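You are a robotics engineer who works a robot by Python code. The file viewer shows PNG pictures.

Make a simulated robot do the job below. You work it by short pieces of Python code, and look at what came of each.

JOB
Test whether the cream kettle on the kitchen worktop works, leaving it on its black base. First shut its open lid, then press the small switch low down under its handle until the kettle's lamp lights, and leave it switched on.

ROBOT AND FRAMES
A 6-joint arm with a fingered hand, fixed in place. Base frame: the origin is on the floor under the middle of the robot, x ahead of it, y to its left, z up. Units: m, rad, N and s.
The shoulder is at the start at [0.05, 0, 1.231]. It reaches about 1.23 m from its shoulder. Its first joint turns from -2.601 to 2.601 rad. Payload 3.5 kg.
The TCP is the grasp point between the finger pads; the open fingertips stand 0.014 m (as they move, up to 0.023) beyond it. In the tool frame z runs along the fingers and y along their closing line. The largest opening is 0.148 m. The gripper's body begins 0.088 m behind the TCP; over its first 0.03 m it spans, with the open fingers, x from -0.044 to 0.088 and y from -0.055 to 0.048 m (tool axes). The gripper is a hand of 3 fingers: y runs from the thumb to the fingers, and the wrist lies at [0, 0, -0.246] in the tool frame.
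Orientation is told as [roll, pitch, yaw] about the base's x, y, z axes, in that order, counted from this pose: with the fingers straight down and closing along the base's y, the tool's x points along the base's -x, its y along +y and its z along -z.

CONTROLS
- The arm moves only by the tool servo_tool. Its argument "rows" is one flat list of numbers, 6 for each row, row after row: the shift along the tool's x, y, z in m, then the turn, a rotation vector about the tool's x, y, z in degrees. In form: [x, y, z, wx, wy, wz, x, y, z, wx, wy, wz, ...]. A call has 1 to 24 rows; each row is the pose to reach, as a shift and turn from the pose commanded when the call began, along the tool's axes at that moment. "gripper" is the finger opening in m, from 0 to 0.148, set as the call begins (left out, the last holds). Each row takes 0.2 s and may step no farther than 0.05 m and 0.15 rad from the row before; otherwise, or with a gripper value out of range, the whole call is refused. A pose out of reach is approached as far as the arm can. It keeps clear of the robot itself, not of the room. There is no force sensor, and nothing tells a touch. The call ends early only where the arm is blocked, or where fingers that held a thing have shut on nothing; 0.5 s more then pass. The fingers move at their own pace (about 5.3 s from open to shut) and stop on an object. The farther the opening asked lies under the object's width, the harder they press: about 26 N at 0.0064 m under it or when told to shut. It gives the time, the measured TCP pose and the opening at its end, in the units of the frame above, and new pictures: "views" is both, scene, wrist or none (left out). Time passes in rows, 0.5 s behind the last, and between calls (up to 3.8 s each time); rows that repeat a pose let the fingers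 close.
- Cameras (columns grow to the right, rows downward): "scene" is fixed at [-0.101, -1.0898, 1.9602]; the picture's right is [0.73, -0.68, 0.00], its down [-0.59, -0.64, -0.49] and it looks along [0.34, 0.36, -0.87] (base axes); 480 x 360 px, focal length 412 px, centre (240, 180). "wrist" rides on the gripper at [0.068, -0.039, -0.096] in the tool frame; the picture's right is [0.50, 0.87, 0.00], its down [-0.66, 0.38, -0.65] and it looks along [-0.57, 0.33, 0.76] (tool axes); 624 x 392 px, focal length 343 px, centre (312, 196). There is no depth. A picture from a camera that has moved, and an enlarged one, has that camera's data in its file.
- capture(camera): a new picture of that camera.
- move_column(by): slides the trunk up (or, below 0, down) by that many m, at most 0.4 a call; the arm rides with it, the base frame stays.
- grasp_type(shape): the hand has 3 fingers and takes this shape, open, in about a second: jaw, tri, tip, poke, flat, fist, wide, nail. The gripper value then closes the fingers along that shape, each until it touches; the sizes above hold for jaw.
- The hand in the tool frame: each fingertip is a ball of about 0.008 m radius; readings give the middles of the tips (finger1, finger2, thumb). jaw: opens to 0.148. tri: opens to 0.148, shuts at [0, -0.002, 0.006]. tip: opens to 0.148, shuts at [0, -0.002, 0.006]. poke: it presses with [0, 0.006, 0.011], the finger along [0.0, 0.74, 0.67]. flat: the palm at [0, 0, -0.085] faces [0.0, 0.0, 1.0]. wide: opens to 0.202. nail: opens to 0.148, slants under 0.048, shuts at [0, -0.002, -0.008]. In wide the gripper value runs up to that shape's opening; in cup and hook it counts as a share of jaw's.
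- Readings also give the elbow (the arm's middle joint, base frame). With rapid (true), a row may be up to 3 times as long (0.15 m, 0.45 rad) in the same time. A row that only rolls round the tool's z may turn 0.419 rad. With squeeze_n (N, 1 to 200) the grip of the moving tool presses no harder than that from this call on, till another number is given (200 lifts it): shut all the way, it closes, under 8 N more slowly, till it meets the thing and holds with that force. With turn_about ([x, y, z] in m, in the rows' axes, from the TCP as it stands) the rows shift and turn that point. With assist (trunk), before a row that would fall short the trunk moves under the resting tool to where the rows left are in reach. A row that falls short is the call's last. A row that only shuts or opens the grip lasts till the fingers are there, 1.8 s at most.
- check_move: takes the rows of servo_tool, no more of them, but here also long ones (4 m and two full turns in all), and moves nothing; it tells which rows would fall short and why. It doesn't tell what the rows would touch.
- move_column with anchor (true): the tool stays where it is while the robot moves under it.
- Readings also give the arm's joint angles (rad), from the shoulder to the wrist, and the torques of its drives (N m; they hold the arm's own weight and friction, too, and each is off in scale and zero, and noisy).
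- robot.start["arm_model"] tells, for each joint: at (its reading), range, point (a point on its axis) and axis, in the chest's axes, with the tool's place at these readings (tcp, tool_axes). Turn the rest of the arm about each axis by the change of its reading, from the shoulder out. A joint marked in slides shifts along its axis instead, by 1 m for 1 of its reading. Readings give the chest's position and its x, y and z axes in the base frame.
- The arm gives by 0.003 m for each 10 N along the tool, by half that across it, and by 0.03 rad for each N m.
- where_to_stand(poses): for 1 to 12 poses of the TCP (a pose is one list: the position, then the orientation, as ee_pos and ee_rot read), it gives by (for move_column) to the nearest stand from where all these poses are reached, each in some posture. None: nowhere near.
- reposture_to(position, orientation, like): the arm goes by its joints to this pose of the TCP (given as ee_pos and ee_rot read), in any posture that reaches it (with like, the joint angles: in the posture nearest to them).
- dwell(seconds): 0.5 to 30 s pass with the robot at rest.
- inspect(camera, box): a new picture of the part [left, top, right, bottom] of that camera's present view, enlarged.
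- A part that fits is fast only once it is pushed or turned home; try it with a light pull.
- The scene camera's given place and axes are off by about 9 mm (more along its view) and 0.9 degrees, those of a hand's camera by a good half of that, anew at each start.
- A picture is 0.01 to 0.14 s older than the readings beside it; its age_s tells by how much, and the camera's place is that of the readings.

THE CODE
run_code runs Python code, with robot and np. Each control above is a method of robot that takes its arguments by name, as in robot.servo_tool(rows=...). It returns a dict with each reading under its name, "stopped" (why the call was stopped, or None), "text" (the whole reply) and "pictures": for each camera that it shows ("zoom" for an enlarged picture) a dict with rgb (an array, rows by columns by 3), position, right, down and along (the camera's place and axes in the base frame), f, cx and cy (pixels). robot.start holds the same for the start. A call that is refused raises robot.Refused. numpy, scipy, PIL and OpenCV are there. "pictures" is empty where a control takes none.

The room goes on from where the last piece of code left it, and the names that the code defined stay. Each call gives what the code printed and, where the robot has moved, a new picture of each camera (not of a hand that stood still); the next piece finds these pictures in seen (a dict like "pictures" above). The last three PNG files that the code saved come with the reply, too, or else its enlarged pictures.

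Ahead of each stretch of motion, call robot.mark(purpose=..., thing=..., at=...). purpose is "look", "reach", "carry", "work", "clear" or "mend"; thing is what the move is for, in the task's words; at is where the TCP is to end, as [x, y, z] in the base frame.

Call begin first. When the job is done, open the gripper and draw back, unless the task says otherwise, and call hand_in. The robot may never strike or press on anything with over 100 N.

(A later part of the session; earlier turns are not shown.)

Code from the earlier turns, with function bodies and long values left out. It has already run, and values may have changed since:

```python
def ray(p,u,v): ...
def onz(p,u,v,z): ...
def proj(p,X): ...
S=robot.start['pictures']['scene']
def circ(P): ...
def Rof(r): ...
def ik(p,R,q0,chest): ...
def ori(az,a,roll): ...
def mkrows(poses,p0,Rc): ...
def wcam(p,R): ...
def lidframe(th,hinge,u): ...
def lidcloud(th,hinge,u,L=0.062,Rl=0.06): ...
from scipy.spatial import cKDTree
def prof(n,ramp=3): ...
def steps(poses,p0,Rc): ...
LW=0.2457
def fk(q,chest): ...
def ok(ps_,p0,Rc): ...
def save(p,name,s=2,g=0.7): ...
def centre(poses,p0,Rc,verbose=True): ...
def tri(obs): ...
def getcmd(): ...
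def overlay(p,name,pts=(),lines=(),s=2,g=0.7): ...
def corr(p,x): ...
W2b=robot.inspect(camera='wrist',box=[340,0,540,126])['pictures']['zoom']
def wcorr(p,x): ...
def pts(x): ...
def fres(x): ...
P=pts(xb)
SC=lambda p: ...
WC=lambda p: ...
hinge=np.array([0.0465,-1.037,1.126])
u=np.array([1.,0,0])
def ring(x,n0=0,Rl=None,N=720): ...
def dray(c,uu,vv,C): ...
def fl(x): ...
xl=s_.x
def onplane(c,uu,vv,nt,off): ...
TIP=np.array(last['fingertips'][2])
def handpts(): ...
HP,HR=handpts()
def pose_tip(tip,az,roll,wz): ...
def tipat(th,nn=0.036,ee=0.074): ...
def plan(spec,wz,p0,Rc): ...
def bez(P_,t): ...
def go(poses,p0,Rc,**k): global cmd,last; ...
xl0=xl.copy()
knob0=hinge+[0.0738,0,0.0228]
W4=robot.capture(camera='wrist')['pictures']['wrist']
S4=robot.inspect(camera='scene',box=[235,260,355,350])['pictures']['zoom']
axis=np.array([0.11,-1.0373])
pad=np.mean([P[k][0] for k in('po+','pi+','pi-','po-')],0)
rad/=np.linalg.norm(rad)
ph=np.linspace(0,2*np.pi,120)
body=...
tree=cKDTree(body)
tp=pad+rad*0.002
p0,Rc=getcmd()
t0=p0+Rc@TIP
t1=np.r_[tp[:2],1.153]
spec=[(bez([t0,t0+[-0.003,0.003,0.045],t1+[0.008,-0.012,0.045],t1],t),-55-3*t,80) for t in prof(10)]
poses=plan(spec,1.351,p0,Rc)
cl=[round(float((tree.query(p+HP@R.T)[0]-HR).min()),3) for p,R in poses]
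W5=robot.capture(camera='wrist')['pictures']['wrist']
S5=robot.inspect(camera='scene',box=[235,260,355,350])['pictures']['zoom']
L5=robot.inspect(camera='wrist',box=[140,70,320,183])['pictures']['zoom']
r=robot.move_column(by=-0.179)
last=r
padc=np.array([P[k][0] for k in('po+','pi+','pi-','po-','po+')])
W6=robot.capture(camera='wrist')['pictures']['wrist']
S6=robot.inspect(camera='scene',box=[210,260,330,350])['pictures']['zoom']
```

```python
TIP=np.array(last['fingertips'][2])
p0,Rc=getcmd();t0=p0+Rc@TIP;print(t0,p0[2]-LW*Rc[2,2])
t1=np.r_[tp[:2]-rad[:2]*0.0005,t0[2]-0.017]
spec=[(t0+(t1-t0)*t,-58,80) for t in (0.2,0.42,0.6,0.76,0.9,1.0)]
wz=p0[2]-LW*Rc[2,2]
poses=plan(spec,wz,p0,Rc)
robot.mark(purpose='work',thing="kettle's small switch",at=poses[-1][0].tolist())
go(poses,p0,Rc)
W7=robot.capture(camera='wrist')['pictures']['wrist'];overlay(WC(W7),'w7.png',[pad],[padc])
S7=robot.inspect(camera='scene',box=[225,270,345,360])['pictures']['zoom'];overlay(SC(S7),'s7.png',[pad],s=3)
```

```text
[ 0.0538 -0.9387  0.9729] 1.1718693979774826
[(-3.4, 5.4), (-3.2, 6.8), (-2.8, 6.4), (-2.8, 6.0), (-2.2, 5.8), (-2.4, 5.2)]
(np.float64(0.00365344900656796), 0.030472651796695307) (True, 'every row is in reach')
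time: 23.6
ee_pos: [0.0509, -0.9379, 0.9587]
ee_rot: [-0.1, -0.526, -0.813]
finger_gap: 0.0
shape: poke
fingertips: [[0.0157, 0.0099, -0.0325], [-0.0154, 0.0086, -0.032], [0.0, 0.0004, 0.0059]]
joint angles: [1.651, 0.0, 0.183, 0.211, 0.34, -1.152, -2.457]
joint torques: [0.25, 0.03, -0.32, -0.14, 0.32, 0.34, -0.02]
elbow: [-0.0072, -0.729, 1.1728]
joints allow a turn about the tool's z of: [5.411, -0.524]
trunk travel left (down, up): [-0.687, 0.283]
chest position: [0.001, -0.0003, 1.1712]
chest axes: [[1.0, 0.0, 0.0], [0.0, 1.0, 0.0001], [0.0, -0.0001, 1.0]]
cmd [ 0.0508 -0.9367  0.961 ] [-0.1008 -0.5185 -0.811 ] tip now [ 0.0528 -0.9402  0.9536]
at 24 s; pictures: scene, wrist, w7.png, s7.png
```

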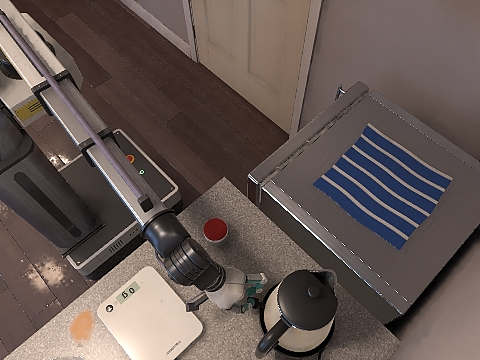

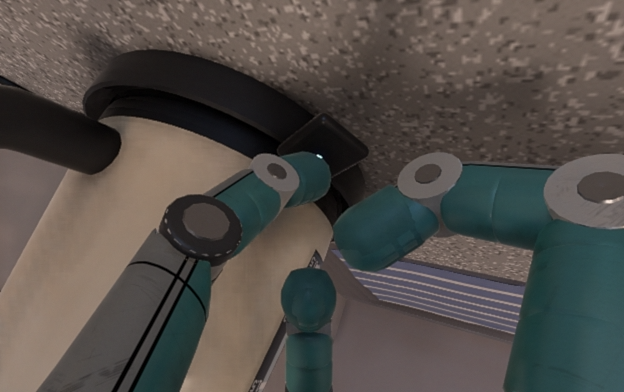

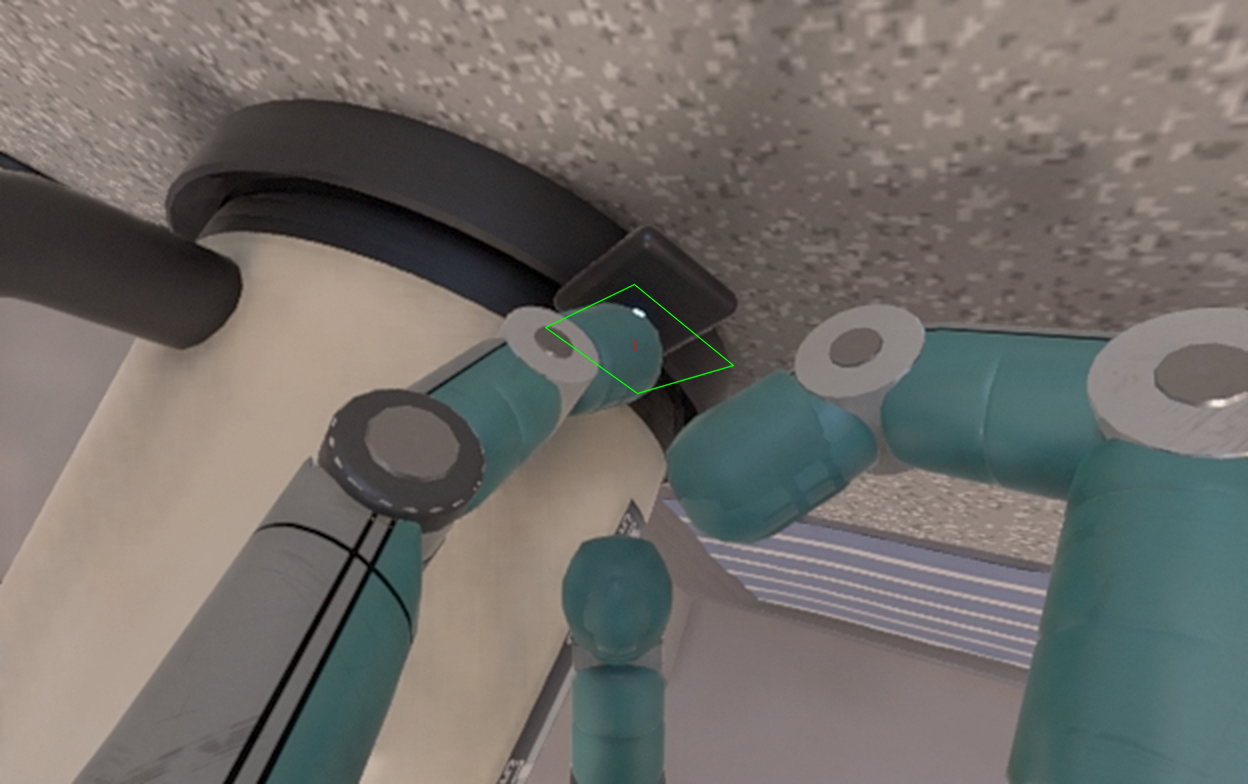

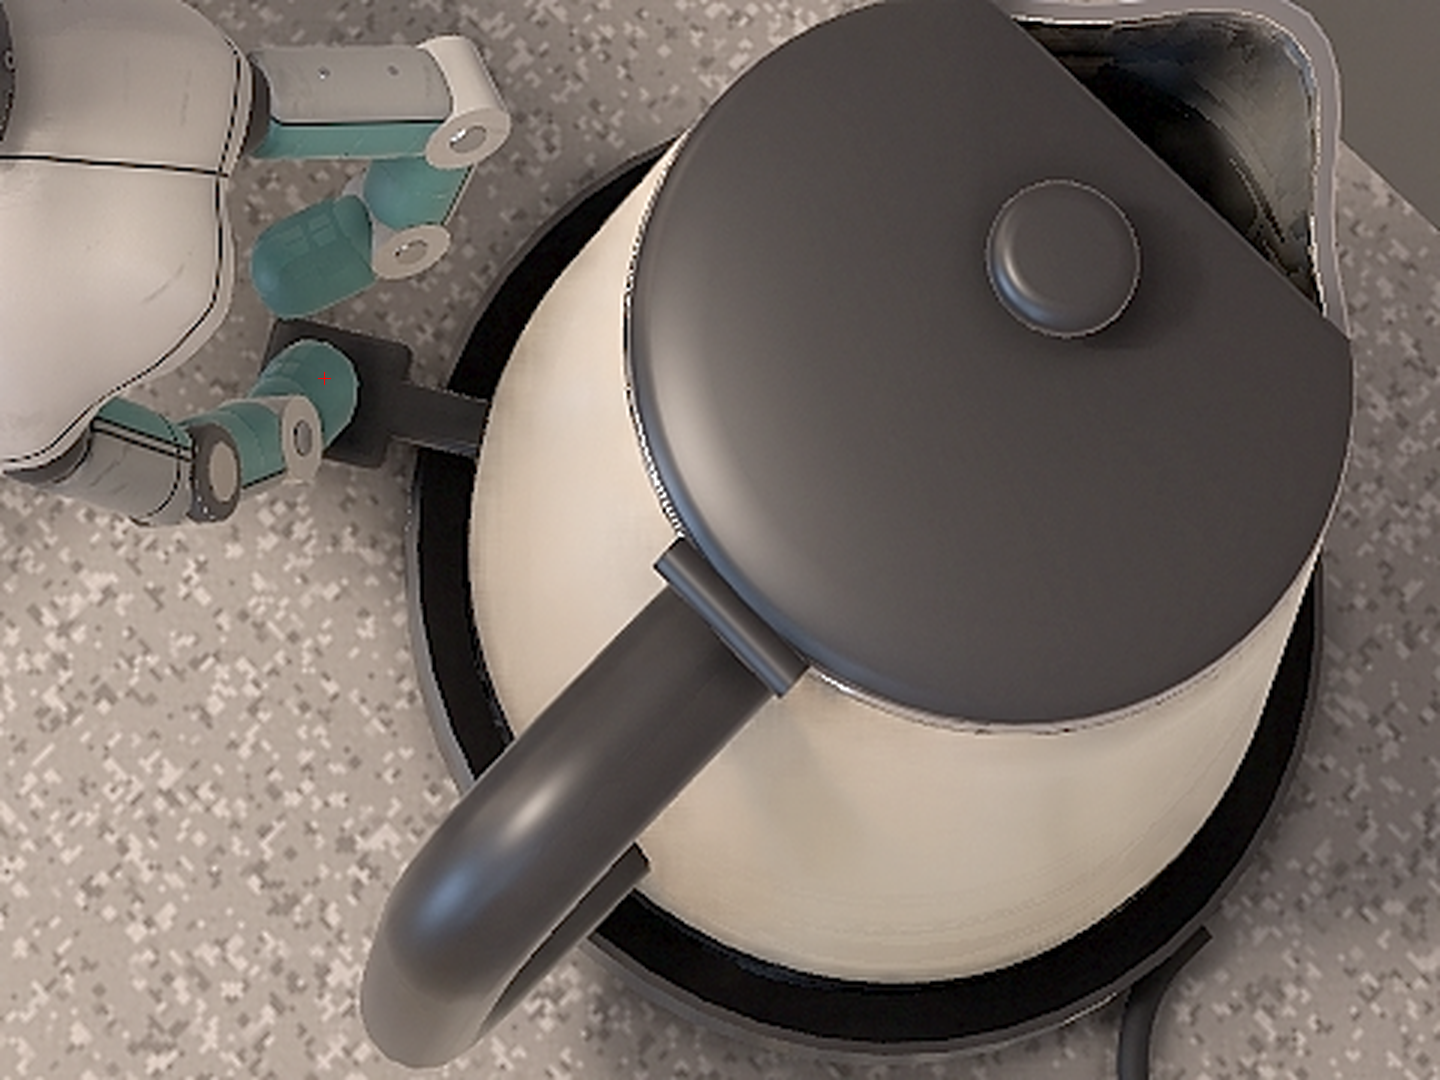

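```python
L7=robot.inspect(camera='wrist',box=[255,105,385,187])['pictures']['zoom'];save(L7,'l7.png',g=0.6)
print(tri([(SC(S7),277/3,318/3),(WC(W7),737/2,303/2)]),tri([(SC(S7),379/3,467/3),(WC(W7),555/2,300/2)]))
```

```text
(array([ 0.0565, -0.9238,  0.9379]), [0.0008, 0.0008]) (array([ 0.05  , -0.9593,  0.9442]), [0.0004, 0.0004])
at 24 s; pictures: l7.png
```

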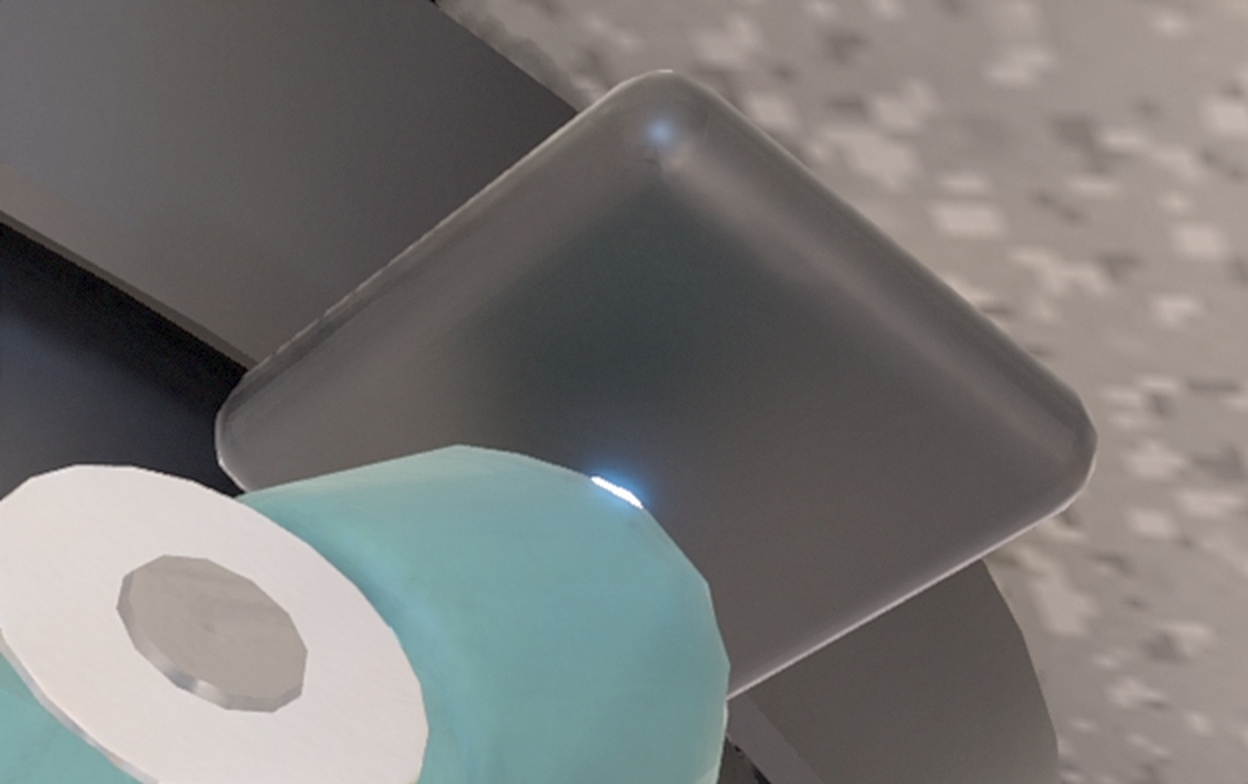

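```python
p0,Rc=getcmd();t0=p0+Rc@TIP;t1=np.array([-0.005,-0.835,1.06])
spec=[(bez([t0,t0+[-0.003,0.005,0.06],t1],t),-58-14*t,80-12*t) for t in prof(9)]
poses=plan(spec,1.172,p0,Rc)
jar=cKDTree(np.vstack([np.c_[0.11+0.035*np.cos(ph),-0.75+0.035*np.sin(ph),0*ph+z] for z in np.linspace(.91,1.03,10)]))
cl=[(round(float((tree.query(p+HP@R.T)[0]-HR).min()),3),round(float((jar.query(p+HP@R.T)[0]-HR).min()),3),round(float(((p+HP@R.T)[:,2]-HR).min()),3)) for p,R in poses];print(cl)
assert min(c[0] for c in cl)>0.012 and min(c[1] for c in cl)>0.02 and min(c[2] for c in cl)>0.95
robot.mark(purpose='clear',thing="kettle's small switch",at=poses[-1][0].tolist())
go(poses,p0,Rc)
S8=robot.inspect(camera='scene',box=[225,265,345,355])['pictures']['zoom'];save(S8,'s8.png',g=0.9)
```

```text
[(-6.2, 2.6), (-5.6, 2.4), (-3.0, 3.4), (-3.2, 3.6), (-2.8, 4.4), (-2.6, 4.6), (-2.8, 4.4), (-3.4, 4.2), (-3.4, 4.6)]
(np.float64(0.029114297827678673), 0.09558467653265477) (True, 'every row is in reach')
[(0.025, 0.078, 0.957), (0.032, 0.075, 0.964), (0.046, 0.071, 0.973), (0.063, 0.068, 0.981), (0.084, 0.068, 0.99), (0.109, 0.072, 0.998), (0.137, 0.074, 1.006), (0.158, 0.079, 1.011), (0.17, 0.082, 1.014)]
time: 25.7
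ee_pos: [-0.0085, -0.8306, 1.0625]
ee_rot: [-0.643, -0.976, -0.518]
finger_gap: 0.0
shape: poke
fingertips: [[0.0157, 0.0099, -0.0325], [-0.0154, 0.0086, -0.032], [0.0, 0.0004, 0.0059]]
joint angles: [1.772, 0.0, 0.084, 0.112, 0.777, -0.681, -2.859]
joint torques: [0.23, 0.03, 0.59, 0.21, 0.48, 0.44, -0.04]
elbow: [-0.0563, -0.5243, 1.1729]
joints allow a turn about the tool's z of: [5.76, -0.175]
trunk travel left (down, up): [-0.687, 0.283]
chest position: [0.0006, 0.0015, 1.1722]
chest axes: [[1.0, 0.0, 0.0001], [0.0, 1.0, 0.0], [-0.0001, 0.0, 1.0]]
cmd [-0.007  -0.8302  1.0628] [-0.6435 -0.9782 -0.5215] tip now [-0.0065 -0.8354  1.0597]
at 26 s; pictures: scene, wrist, s8.png
```

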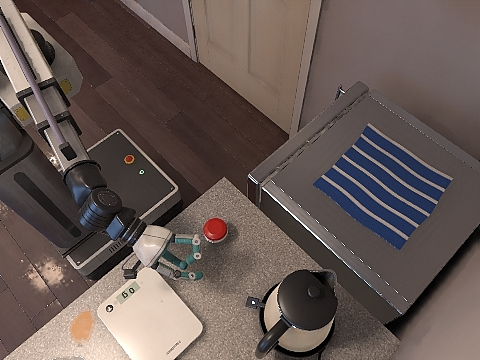

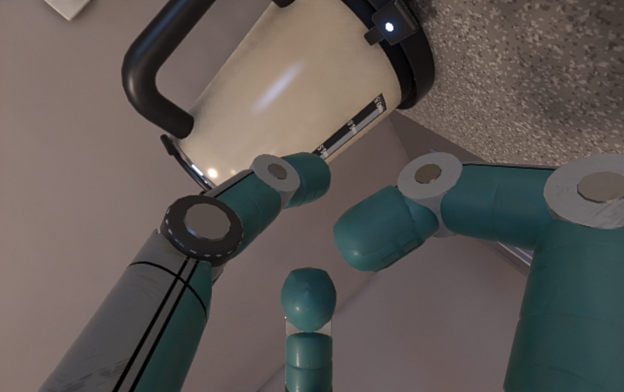

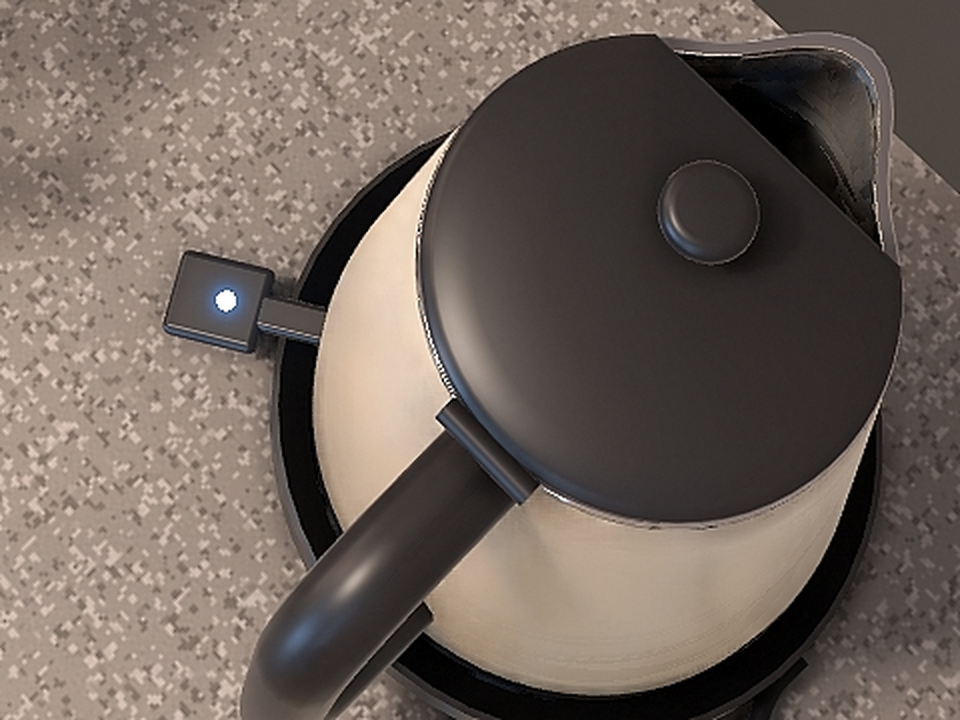

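```python
pe=np.array(last['ee_pos']);ot=pe+np.array(robot.start['fingertips'])@Rof(last).T;print(ot,jar.query(ot)[0],tree.query(ot)[0])
assert jar.query(ot)[0].min()>0.03 and ot[:,2].min()>0.96
robot.mark(purpose='clear',thing="cream kettle",at=pe.tolist())
r=robot.grasp_type(shape='jaw');print(r['text']);last=r
S9=robot.inspect(camera='scene',box=[120,190,347,360])['pictures']['zoom'];save(S9,'s9.png',g=0.9)
```

```text
[[-0.0074 -0.7978  0.9871]
 [ 0.0618 -0.8372  1.1046]
 [-0.0748 -0.8723  1.0875]] [0.0918 0.0987 0.1953] [0.1887 0.1409 0.1806]
time: 26.6
ee_pos: [-0.0082, -0.831, 1.0622]
ee_rot: [-0.641, -0.975, -0.521]
finger_gap: 0.1463
shape: jaw
fingertips: [[0.0696, 0.0398, 0.0066], [-0.0689, 0.0407, 0.0071], [0.0, -0.081, 0.0079]]
joint angles: [1.77, 0.0, 0.084, 0.112, 0.777, -0.682, -2.857]
joint torques: [0.05, 0.01, -0.27, -0.28, 0.45, 0.52, -0.03]
elbow: [-0.0563, -0.5243, 1.1729]
trunk travel left (down, up): [-0.687, 0.283]
chest position: [0.0007, 0.0014, 1.1722]
chest axes: [[1.0, 0.0, 0.0], [0.0, 1.0, 0.0001], [0.0, -0.0001, 1.0]]
at 27 s; pictures: scene, wrist, s9.png
```

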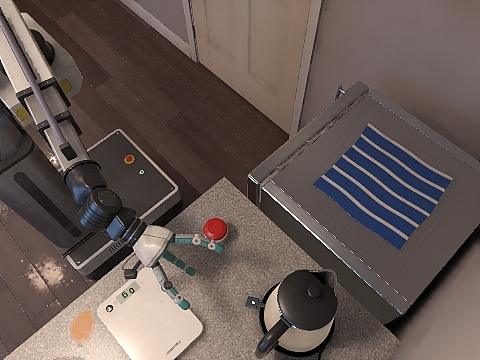

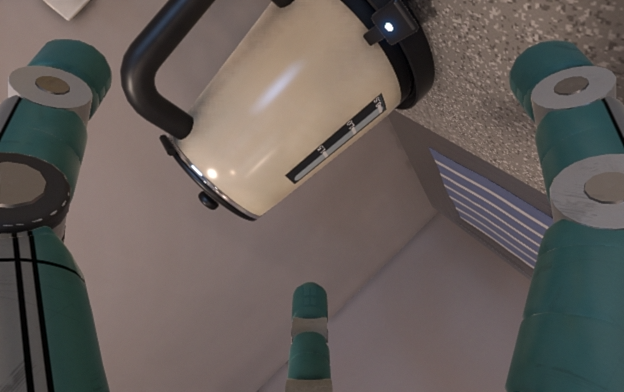

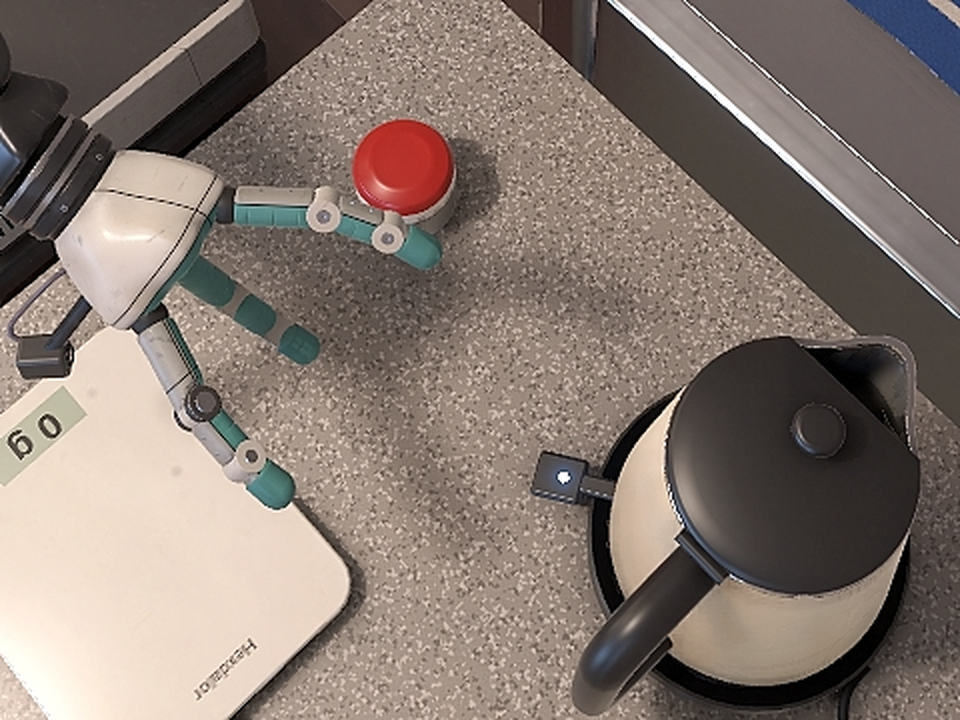

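Request:
hand_in()

```text
Handed in.
```

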